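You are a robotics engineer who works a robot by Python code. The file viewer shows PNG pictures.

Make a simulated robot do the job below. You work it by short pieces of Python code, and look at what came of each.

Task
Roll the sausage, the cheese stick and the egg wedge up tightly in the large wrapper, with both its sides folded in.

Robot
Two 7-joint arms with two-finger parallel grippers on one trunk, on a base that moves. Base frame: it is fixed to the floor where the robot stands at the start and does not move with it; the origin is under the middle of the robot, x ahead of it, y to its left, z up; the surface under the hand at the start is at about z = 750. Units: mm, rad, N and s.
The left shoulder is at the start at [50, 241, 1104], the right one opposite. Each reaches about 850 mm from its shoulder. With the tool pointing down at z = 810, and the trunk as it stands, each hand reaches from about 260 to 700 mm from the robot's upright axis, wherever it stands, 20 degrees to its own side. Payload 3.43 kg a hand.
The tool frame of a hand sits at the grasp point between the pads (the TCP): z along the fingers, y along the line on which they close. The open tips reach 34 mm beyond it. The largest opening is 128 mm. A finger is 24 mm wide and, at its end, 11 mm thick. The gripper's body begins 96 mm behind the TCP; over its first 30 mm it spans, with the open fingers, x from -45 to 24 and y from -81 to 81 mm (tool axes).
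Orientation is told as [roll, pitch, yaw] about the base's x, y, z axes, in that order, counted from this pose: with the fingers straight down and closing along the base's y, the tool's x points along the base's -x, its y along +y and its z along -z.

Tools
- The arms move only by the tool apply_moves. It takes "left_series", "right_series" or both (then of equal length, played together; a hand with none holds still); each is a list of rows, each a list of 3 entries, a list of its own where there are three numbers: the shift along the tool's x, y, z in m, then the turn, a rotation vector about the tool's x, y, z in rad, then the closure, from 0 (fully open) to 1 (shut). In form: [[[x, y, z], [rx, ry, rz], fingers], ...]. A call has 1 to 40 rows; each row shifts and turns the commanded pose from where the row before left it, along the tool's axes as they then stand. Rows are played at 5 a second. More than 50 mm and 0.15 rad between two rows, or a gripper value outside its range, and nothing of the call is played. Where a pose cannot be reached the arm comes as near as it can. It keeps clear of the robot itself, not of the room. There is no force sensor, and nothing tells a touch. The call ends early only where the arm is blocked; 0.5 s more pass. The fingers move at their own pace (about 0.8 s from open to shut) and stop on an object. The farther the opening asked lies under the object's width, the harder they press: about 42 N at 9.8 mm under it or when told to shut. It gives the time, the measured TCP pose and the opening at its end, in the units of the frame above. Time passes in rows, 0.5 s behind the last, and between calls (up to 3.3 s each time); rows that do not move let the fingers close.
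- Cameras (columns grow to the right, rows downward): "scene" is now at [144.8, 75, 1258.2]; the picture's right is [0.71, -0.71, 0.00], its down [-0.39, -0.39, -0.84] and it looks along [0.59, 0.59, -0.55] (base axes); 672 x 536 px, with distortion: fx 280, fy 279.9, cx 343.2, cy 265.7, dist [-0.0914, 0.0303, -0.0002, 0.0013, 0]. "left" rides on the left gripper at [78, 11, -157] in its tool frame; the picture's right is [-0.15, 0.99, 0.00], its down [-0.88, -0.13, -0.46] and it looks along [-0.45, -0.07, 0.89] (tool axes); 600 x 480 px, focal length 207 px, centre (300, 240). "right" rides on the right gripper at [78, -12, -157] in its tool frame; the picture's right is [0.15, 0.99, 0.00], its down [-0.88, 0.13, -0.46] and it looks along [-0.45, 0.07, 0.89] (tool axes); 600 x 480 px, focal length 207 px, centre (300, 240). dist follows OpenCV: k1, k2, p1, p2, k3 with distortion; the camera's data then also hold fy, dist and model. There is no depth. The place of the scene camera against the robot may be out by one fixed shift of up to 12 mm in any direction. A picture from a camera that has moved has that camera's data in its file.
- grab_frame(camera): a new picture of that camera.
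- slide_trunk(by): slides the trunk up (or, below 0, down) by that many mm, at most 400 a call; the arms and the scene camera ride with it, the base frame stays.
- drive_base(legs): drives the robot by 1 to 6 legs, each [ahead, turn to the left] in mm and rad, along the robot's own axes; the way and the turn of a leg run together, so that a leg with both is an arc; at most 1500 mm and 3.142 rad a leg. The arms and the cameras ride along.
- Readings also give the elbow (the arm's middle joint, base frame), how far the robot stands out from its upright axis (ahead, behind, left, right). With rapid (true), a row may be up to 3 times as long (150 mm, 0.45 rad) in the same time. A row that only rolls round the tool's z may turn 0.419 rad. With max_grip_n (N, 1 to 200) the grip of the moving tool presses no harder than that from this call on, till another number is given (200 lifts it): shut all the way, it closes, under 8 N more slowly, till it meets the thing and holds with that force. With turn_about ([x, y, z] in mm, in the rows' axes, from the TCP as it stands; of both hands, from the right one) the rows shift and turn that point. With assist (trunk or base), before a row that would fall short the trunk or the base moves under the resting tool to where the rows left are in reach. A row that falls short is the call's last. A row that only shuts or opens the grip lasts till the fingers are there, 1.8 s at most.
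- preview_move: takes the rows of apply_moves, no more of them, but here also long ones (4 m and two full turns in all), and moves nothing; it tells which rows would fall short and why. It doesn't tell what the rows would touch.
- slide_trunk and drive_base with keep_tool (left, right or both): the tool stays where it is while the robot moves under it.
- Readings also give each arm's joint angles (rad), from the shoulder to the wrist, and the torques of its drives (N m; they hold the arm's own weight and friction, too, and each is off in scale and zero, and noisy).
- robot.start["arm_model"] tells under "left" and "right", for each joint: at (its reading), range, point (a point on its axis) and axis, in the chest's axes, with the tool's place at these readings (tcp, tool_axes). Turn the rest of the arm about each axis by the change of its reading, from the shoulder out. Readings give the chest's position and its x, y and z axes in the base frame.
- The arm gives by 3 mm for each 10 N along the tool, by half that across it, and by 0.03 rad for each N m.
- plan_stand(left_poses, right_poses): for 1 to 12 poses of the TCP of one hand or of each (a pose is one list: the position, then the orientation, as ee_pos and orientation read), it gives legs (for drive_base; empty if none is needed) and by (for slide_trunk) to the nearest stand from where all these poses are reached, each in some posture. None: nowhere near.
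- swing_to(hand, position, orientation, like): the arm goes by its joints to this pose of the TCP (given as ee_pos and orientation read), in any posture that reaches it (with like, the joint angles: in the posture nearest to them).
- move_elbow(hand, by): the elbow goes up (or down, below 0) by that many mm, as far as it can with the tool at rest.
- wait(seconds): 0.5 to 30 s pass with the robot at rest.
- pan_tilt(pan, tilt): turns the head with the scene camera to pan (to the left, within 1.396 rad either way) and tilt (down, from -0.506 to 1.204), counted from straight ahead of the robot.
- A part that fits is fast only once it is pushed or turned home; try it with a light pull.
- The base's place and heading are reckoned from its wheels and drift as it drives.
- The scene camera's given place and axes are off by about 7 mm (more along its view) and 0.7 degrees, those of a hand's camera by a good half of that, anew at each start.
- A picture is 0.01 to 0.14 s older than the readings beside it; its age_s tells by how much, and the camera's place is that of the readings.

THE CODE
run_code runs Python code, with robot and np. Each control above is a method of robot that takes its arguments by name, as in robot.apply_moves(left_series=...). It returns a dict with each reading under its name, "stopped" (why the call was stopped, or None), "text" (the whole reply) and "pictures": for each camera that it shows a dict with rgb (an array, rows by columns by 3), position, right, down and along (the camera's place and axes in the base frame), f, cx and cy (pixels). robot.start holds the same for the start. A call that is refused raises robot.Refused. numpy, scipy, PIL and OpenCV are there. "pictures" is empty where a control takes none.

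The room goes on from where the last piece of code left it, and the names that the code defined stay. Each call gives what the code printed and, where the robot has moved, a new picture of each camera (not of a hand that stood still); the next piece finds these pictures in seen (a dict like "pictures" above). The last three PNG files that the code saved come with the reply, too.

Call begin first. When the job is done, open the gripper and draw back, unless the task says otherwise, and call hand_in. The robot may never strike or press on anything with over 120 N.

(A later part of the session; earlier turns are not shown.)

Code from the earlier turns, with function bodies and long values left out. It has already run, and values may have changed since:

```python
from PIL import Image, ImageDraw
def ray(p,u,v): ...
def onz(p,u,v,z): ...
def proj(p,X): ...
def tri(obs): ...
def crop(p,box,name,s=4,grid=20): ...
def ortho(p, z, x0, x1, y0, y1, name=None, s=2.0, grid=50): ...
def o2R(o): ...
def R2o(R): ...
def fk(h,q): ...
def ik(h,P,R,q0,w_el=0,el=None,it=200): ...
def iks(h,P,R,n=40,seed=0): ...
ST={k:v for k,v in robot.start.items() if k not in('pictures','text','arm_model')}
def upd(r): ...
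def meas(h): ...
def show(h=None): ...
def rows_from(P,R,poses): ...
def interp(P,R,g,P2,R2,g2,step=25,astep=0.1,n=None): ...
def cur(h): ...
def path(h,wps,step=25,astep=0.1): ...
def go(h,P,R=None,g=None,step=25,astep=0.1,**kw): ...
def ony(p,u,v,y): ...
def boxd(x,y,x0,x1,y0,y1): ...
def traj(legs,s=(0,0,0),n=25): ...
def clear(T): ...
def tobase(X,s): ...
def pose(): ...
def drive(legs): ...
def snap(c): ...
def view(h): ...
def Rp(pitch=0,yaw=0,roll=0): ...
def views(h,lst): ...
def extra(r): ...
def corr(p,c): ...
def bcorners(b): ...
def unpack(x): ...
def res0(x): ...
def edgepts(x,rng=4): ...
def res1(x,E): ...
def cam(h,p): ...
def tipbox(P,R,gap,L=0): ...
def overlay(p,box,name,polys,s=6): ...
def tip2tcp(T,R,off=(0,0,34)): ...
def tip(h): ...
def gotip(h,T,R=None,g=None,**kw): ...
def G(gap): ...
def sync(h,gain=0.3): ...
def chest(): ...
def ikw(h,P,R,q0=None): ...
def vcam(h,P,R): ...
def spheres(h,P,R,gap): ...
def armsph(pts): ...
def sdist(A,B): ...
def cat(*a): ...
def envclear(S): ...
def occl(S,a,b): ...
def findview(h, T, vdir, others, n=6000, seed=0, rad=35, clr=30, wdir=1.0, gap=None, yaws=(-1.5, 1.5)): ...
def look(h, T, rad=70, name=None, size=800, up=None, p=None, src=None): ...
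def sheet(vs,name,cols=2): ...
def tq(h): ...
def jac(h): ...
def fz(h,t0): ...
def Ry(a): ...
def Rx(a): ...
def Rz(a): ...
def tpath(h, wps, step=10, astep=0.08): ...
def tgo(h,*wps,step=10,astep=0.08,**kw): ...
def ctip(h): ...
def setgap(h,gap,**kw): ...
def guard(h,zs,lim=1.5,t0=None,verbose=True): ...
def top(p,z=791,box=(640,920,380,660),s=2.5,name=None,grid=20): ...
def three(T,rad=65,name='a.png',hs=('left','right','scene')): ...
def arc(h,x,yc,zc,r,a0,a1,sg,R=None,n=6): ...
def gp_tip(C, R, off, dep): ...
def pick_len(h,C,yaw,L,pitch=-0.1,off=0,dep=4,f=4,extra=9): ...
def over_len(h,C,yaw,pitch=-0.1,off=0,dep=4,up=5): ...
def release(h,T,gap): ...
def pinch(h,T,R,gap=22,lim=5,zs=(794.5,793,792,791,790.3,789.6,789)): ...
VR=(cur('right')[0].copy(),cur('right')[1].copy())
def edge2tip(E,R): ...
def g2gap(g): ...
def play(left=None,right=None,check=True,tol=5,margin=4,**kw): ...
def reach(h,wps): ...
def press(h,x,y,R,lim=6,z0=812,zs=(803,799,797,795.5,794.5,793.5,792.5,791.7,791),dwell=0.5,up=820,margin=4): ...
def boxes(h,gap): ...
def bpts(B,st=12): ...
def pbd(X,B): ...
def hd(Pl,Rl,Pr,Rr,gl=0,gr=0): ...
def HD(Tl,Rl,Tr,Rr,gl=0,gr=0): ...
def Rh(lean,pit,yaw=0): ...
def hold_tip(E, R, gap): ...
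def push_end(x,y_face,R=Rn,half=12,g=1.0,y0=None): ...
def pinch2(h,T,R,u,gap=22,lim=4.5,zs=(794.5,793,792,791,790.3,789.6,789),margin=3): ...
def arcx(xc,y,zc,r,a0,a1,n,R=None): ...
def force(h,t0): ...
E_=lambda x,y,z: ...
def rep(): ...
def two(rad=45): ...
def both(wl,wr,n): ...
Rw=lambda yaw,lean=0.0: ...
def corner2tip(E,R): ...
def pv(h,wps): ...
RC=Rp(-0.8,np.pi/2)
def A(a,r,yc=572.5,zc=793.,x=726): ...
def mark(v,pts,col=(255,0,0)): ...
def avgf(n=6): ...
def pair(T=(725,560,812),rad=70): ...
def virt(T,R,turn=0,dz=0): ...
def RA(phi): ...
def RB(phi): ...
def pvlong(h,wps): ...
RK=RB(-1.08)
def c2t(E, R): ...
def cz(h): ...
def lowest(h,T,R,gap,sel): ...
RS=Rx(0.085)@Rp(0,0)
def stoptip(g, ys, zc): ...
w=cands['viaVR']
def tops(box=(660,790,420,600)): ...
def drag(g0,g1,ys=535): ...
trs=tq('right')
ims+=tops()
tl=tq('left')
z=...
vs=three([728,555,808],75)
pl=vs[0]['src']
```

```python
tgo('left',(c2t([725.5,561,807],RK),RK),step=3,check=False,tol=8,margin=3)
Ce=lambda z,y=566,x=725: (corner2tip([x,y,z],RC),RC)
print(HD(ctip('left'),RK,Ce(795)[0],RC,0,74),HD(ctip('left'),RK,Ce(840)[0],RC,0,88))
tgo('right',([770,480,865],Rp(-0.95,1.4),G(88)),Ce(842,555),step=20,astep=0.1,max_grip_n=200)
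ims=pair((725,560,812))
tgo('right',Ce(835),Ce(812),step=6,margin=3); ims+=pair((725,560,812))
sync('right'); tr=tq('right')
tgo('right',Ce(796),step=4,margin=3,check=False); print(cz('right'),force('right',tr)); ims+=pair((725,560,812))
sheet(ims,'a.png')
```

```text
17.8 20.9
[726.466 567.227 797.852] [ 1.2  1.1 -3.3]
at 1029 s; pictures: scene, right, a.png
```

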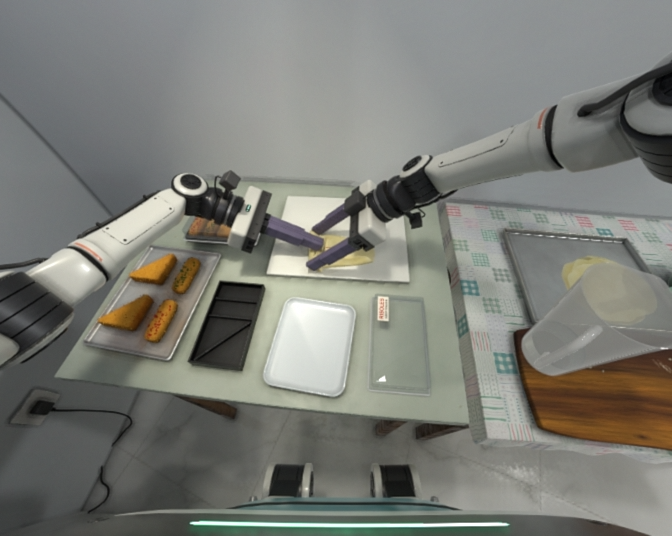

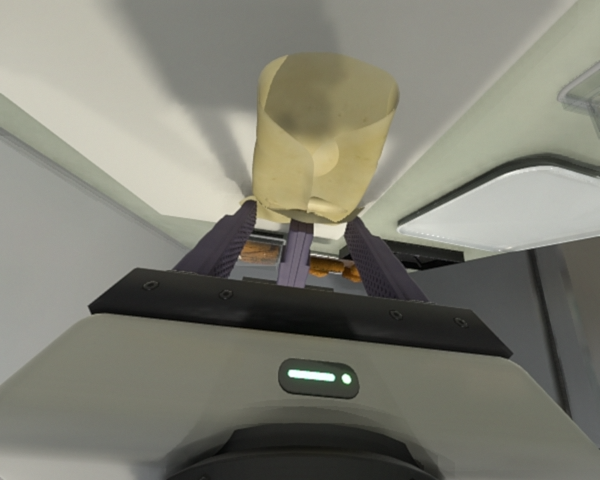

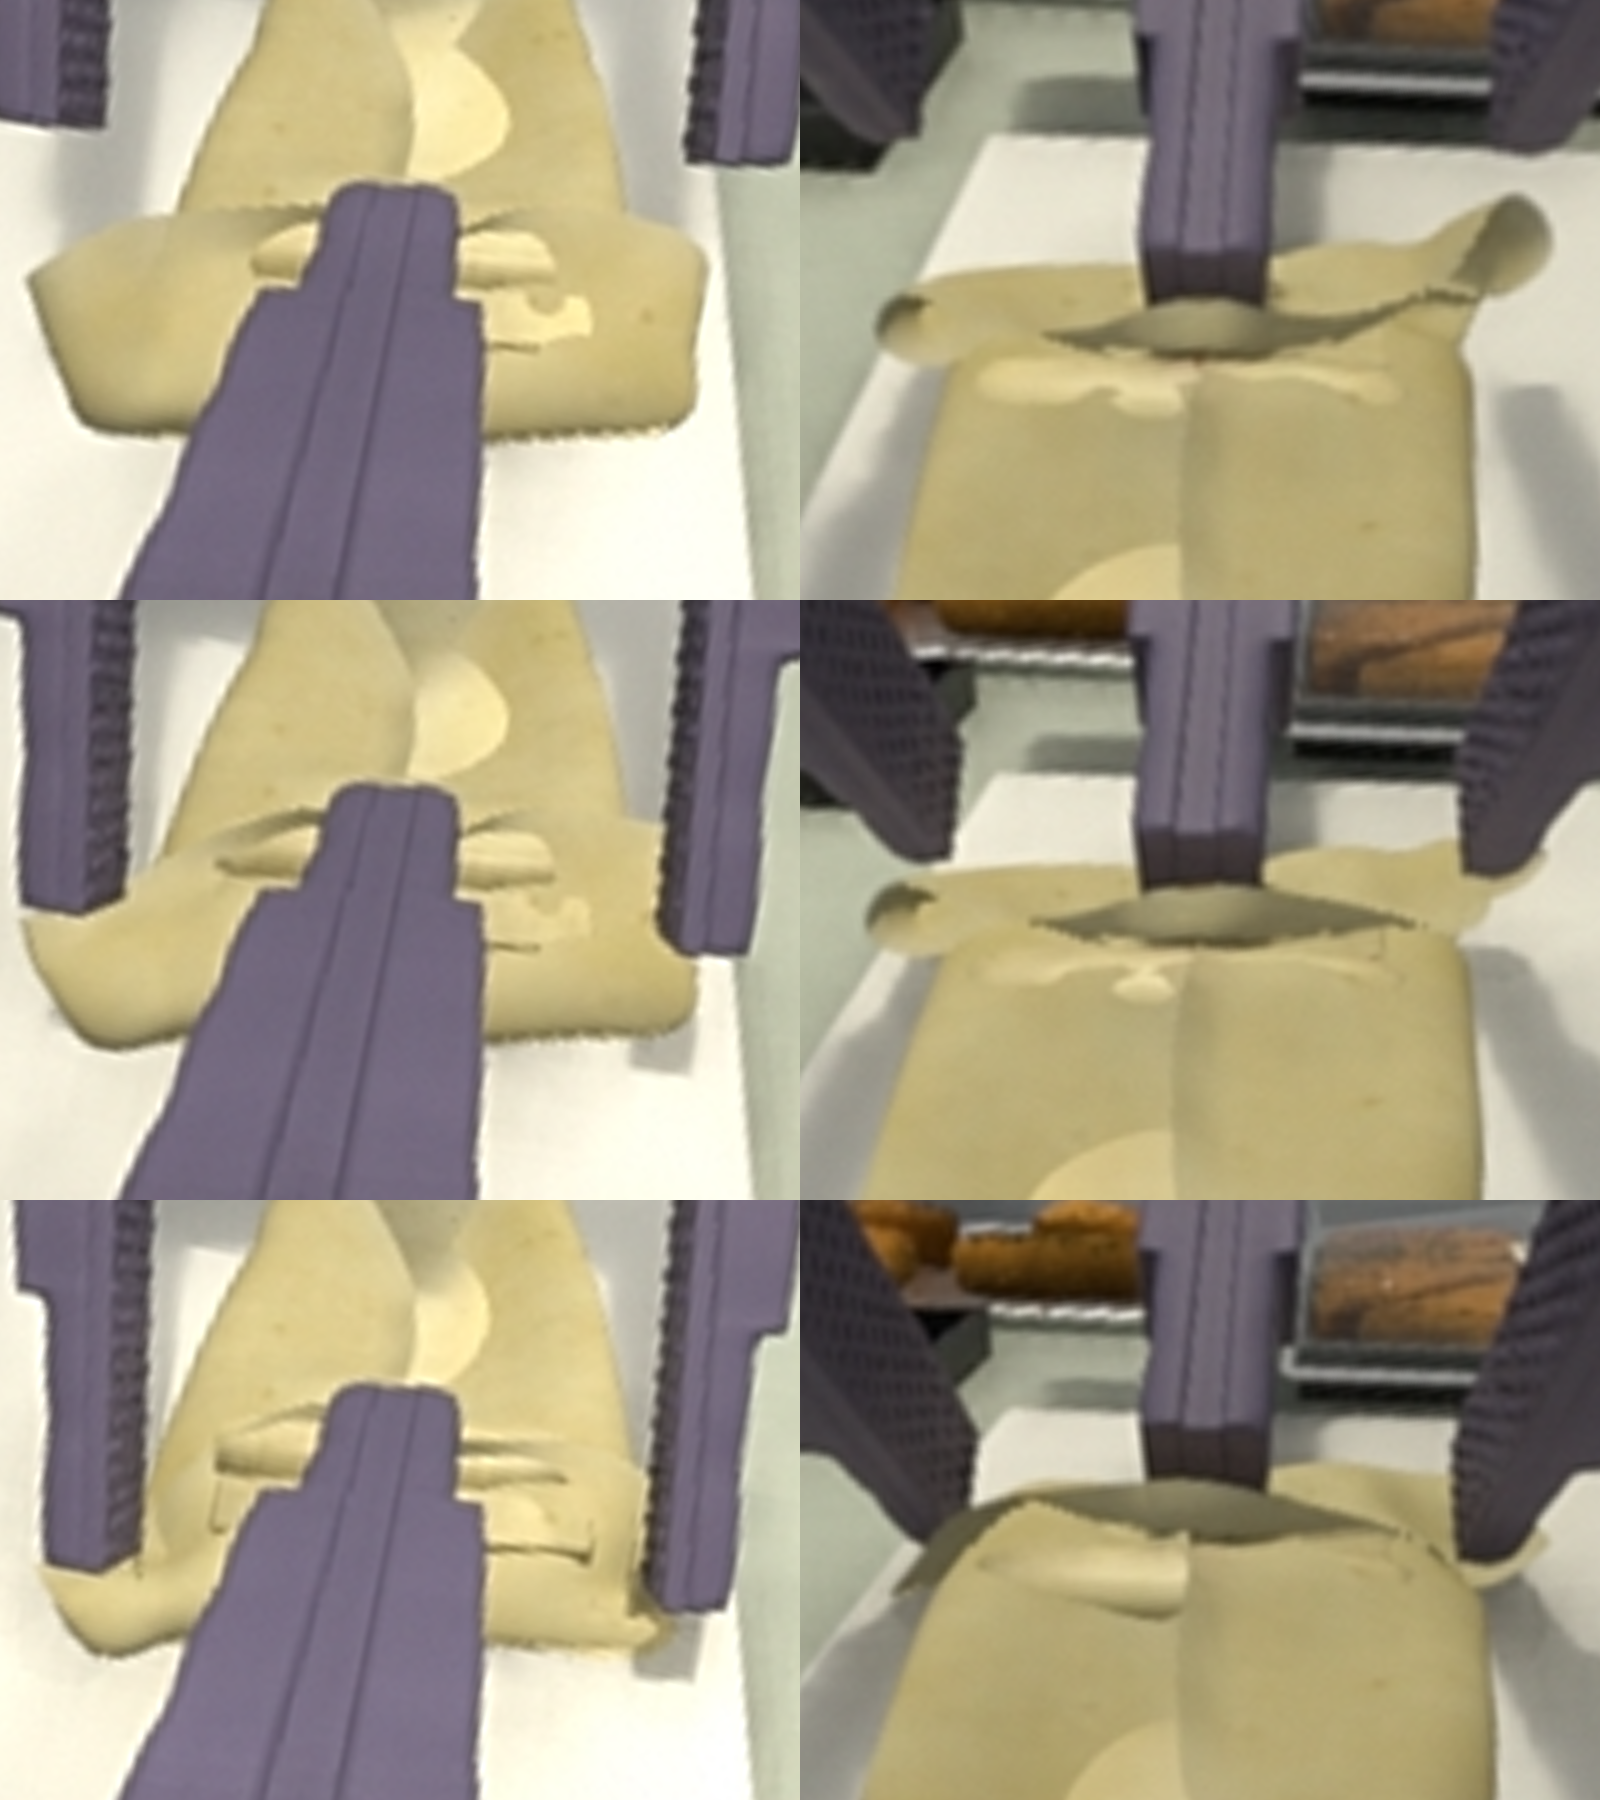

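```python
tgo('right',Ce(797.5),step=2,margin=3,check=False)
setgap('right',80,max_grip_n=4); setgap('right',60); upd(robot.wait(seconds=1)); print(ST['right_finger_gap'],cz('right'))
ims=pair((725,560,808))
upd(robot.wait(seconds=30)); upd(robot.wait(seconds=30))
setgap('right',84,max_grip_n=200); setgap('right',126); upd(robot.wait(seconds=1)); ims+=pair((725,560,808))
tgo('right',Ce(830,545),step=8,margin=3); upd(robot.wait(seconds=2)); ims+=pair((725,560,808))
sheet(ims,'a.png')
```

```text
73.0 [724.993 565.026 798.552]
at 1099 s; pictures: scene, right, a.png
```

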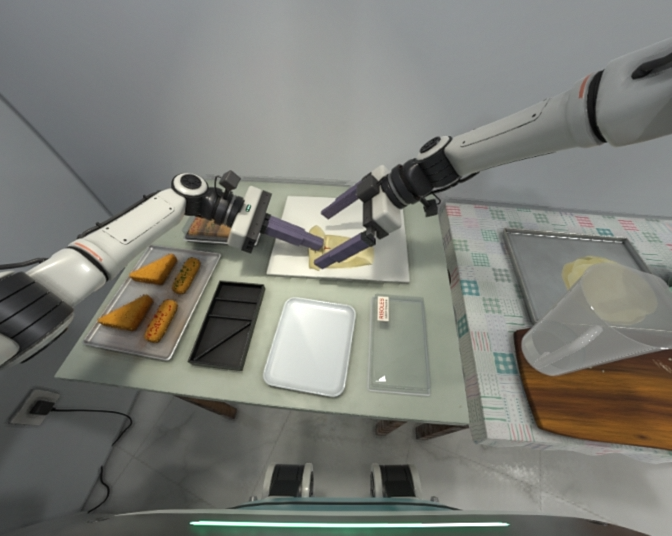

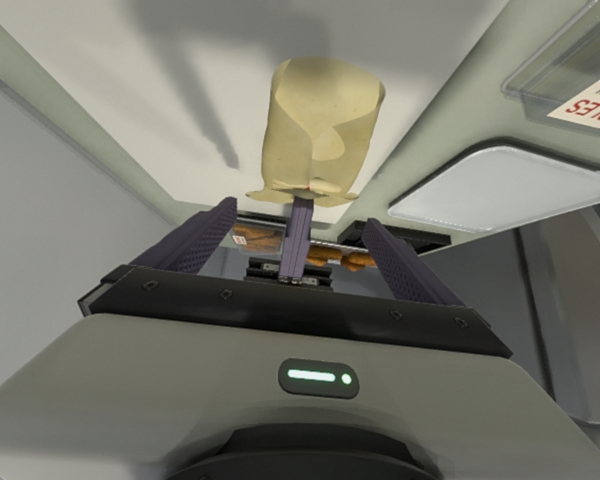

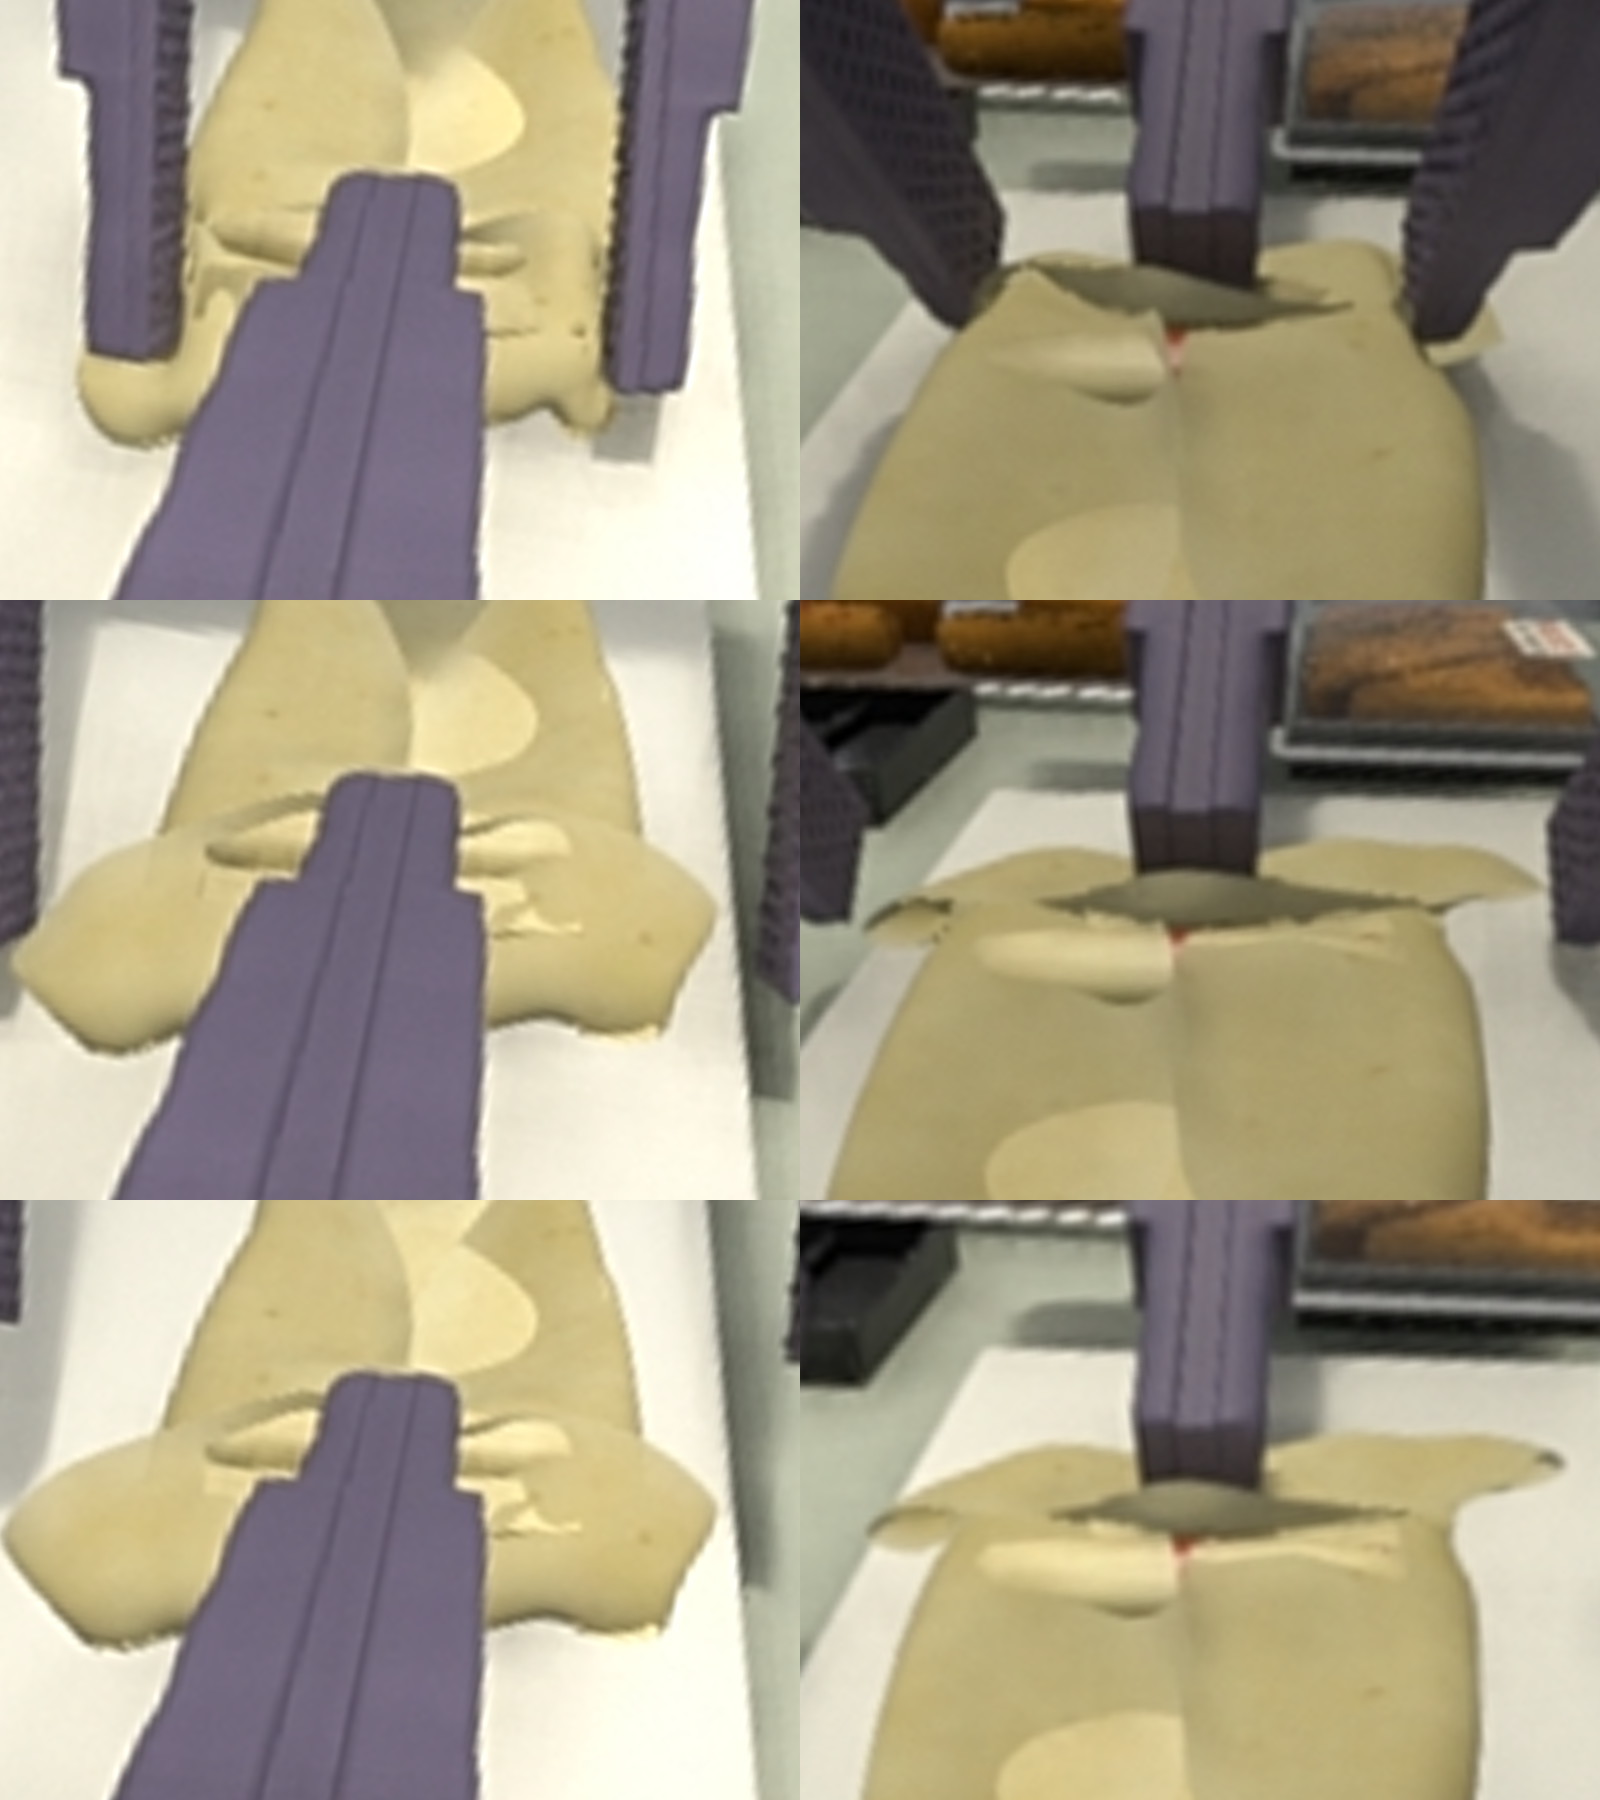

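```python
ims=[]
for z in (812,818,828):
    tgo('left',(c2t([725.5,561,z],RK),RK),step=2,check=False,tol=8,margin=3); ims+=pair((728,560,810),75)
sheet(ims,'a.png')
```

```text
at 1103 s; pictures: scene, left, a.png
```

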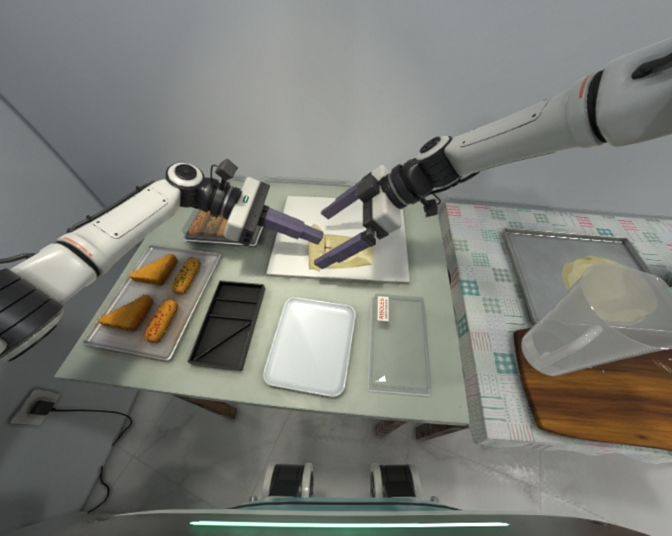

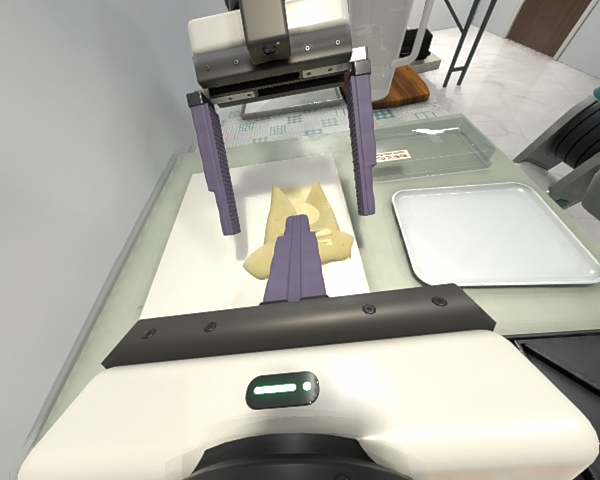

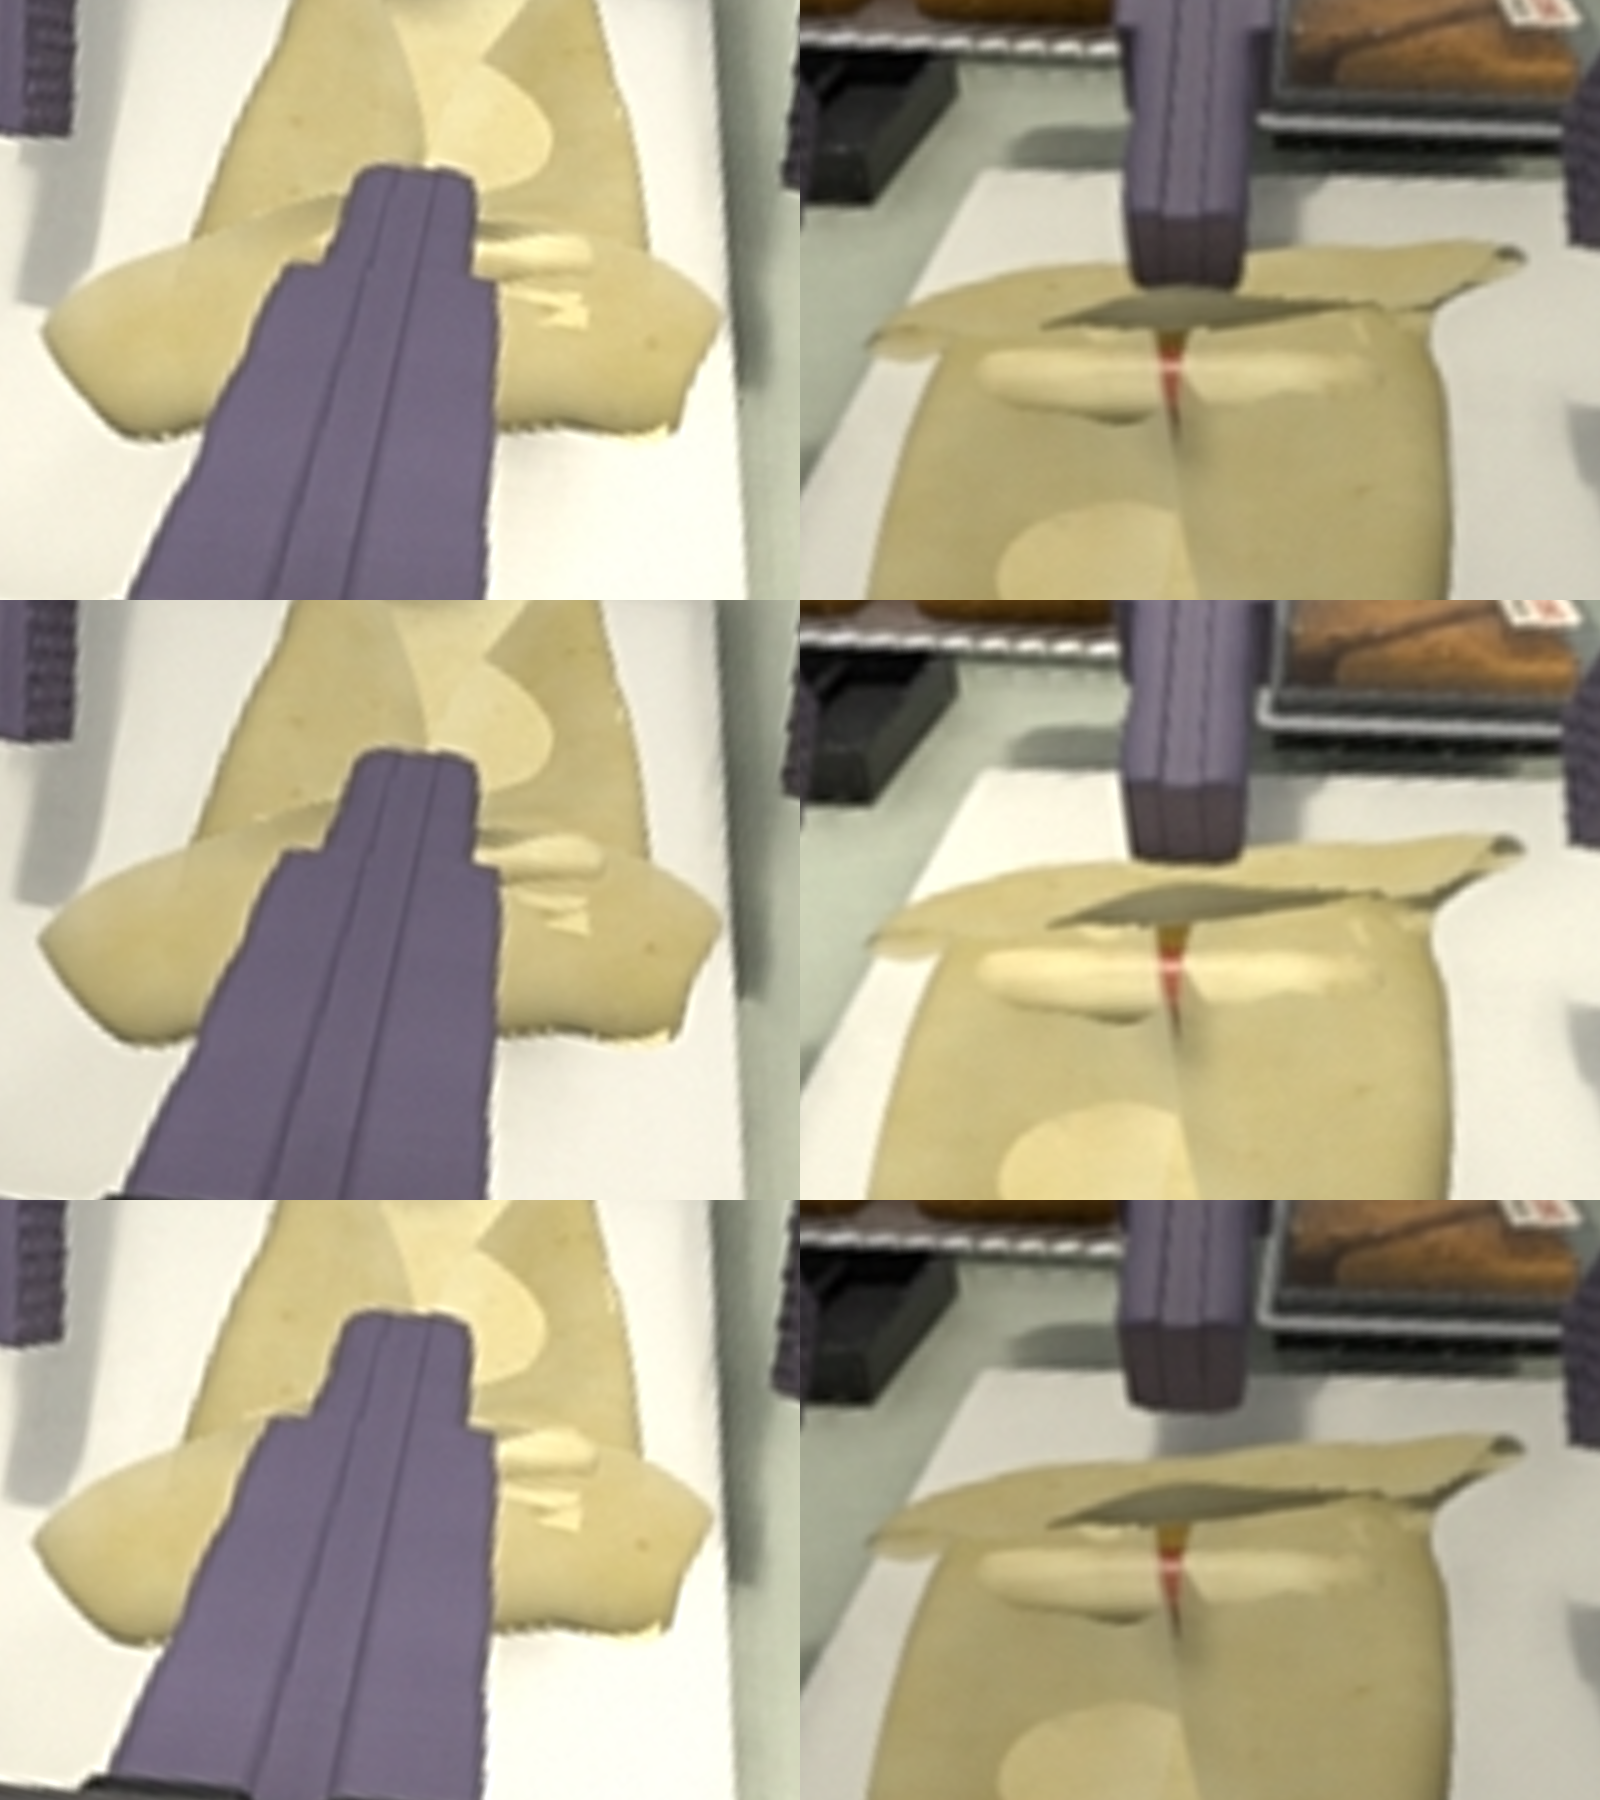

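```python
RO=Rp(-0.95,np.pi/2); OBS=(corner2tip([728,470,835],RO),RO)
tgo('right',OBS,step=15,margin=3)
tgo('left',([728,580,865],RB(-0.8),G(127)),([730,575,865],RB(0)),step=12,astep=0.1,max_grip_n=200)
print(HD([730,563,800],RB(0),OBS[0],RO,127,127),reach('left',[([730,563,800],RB(0))]))
pl=cam('left',snap('left'))
def front(y=563,rad=75,h='right',T=None,zs=(795,805,815,825),xs=range(665,800,10),size=900):
    v=look(h,T if T is not None else [728,y,810],rad,size=size); im=Image.fromarray(v['rgb']); d=ImageDraw.Draw(im)
    for x in xs:
        for z in zs:
            u=proj(v,[x,y,z])[0]; d.ellipse([u[0]-1.5,u[1]-1.5,u[0]+1.5,u[1]+1.5],fill=(255,0,0))
            if z==zs[0]: d.text((u[0]-8,u[1]+5),str(x),fill=(255,0,0))
    return im
sheet([top(pl,812,(660,800,430,610),5,None,10),front()],'a.png')
```

```text
59.1 True
at 1107 s; pictures: scene, right, left, a.png
```

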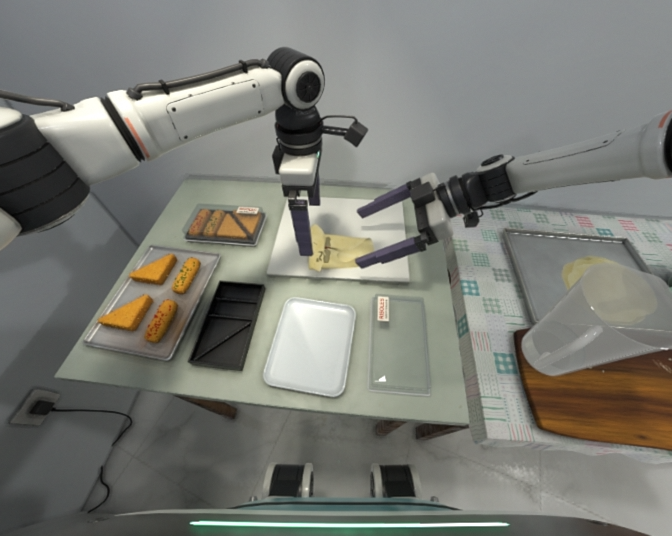

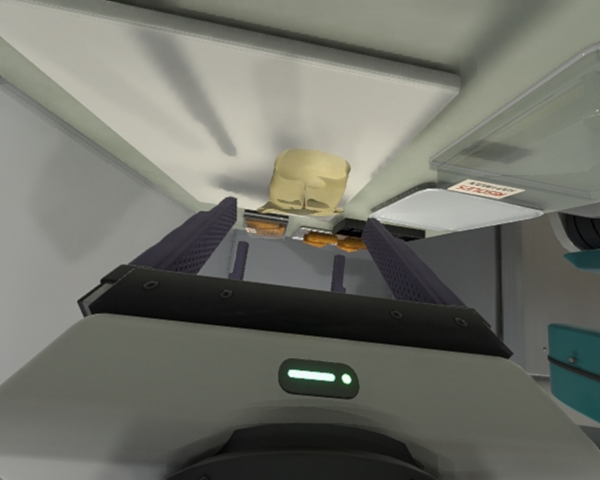

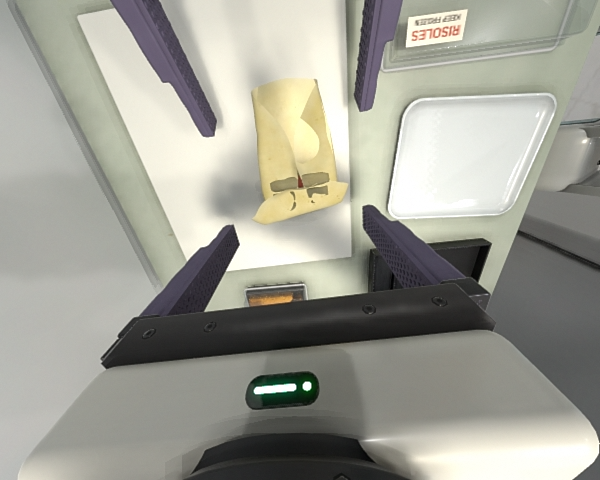

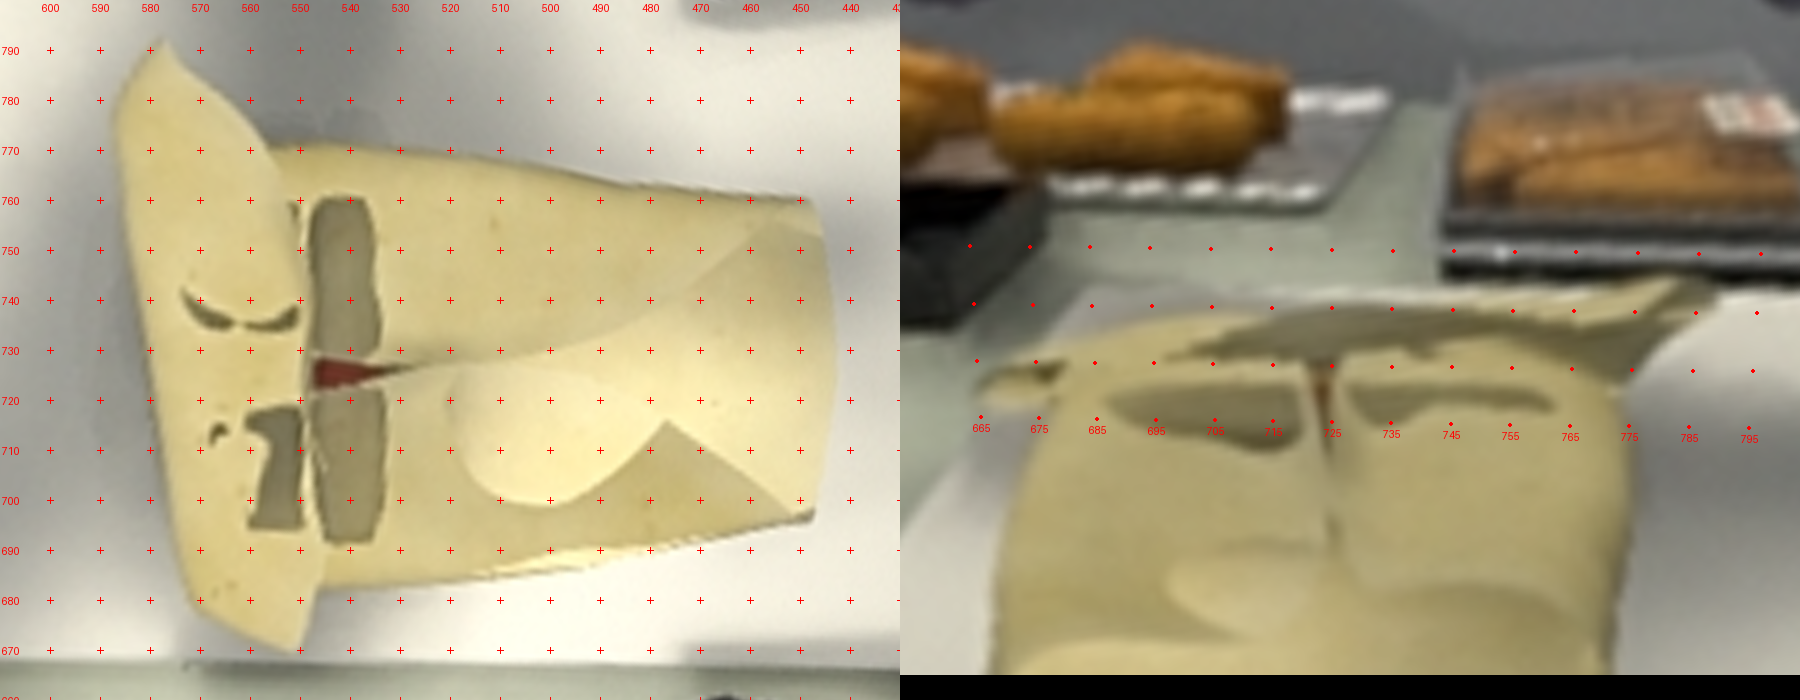

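```python
R_=RB(0)
tgo('left',([726,530,845],R_,1.0),([726,530,812],R_),step=10,max_grip_n=200,margin=3)
ims=[]
def pr2(T=(728,570,805),rad=80): return [look('left',T,rad,up=[1,0,0]),look('right',T,rad)]
tgo('left',([726,548,812],R_),([726,560,815],R_),step=4,check=False); ims+=pr2()
tgo('left',([726,580,817],R_),step=4,check=False); ims+=pr2()
tgo('left',([726,600,812],R_),step=4,check=False); ims+=pr2()
sheet(ims,'a.png')
```

```text
at 1115 s; pictures: scene, left, a.png
```

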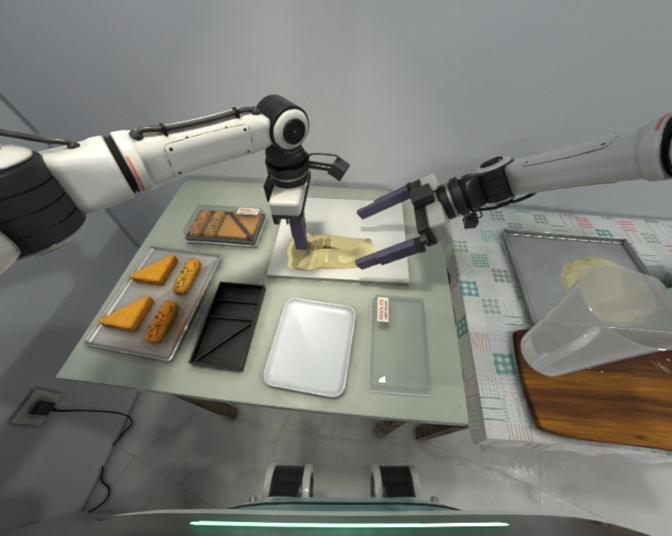

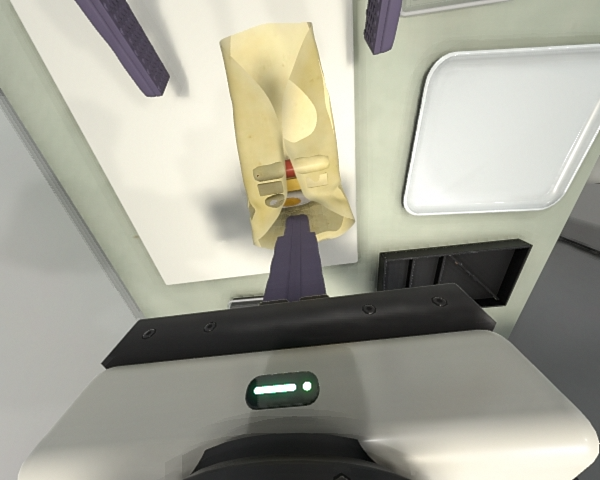

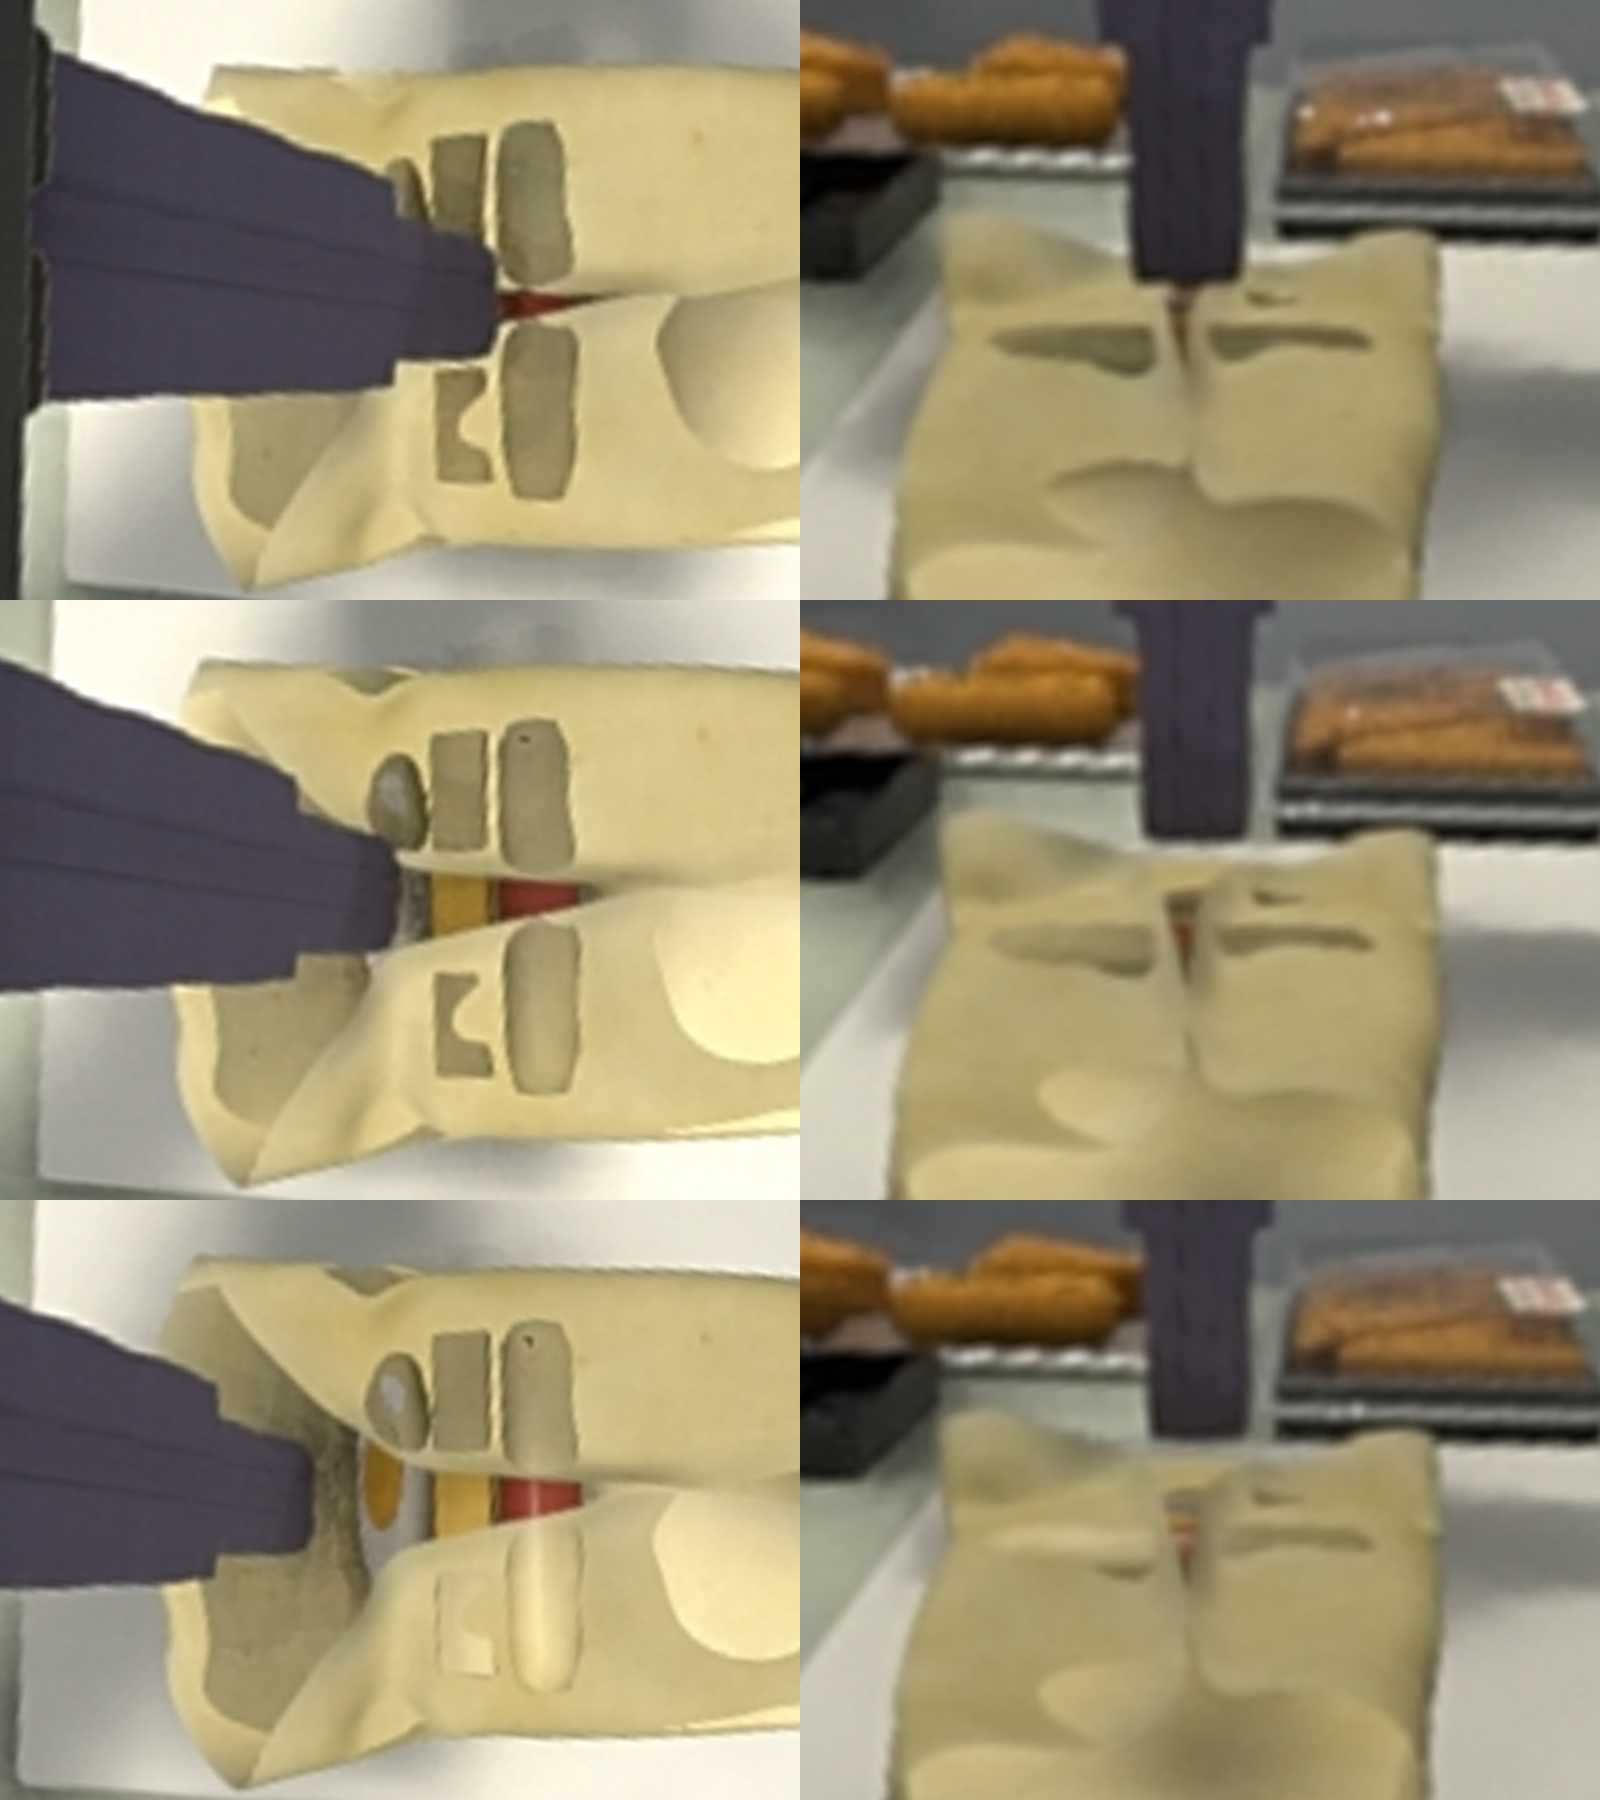

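```python
tgo('left',([728,630,850],R_,G(110)),step=12,max_grip_n=200); upd(robot.wait(seconds=0.5))
pl=cam('left',snap('left'))
sheet([top(pl,795,(660,800,510,650),6,None,10),top(pl,808,(660,800,510,650),6,None,10),front(600,size=840),Image.fromarray(look('scene',[728,580,800],80,size=840)['rgb'])],'a.png'); print(pl['position'])
```

```text
[ 716.626  545.51  1046.287]
at 1117 s; pictures: scene, left, a.png
```

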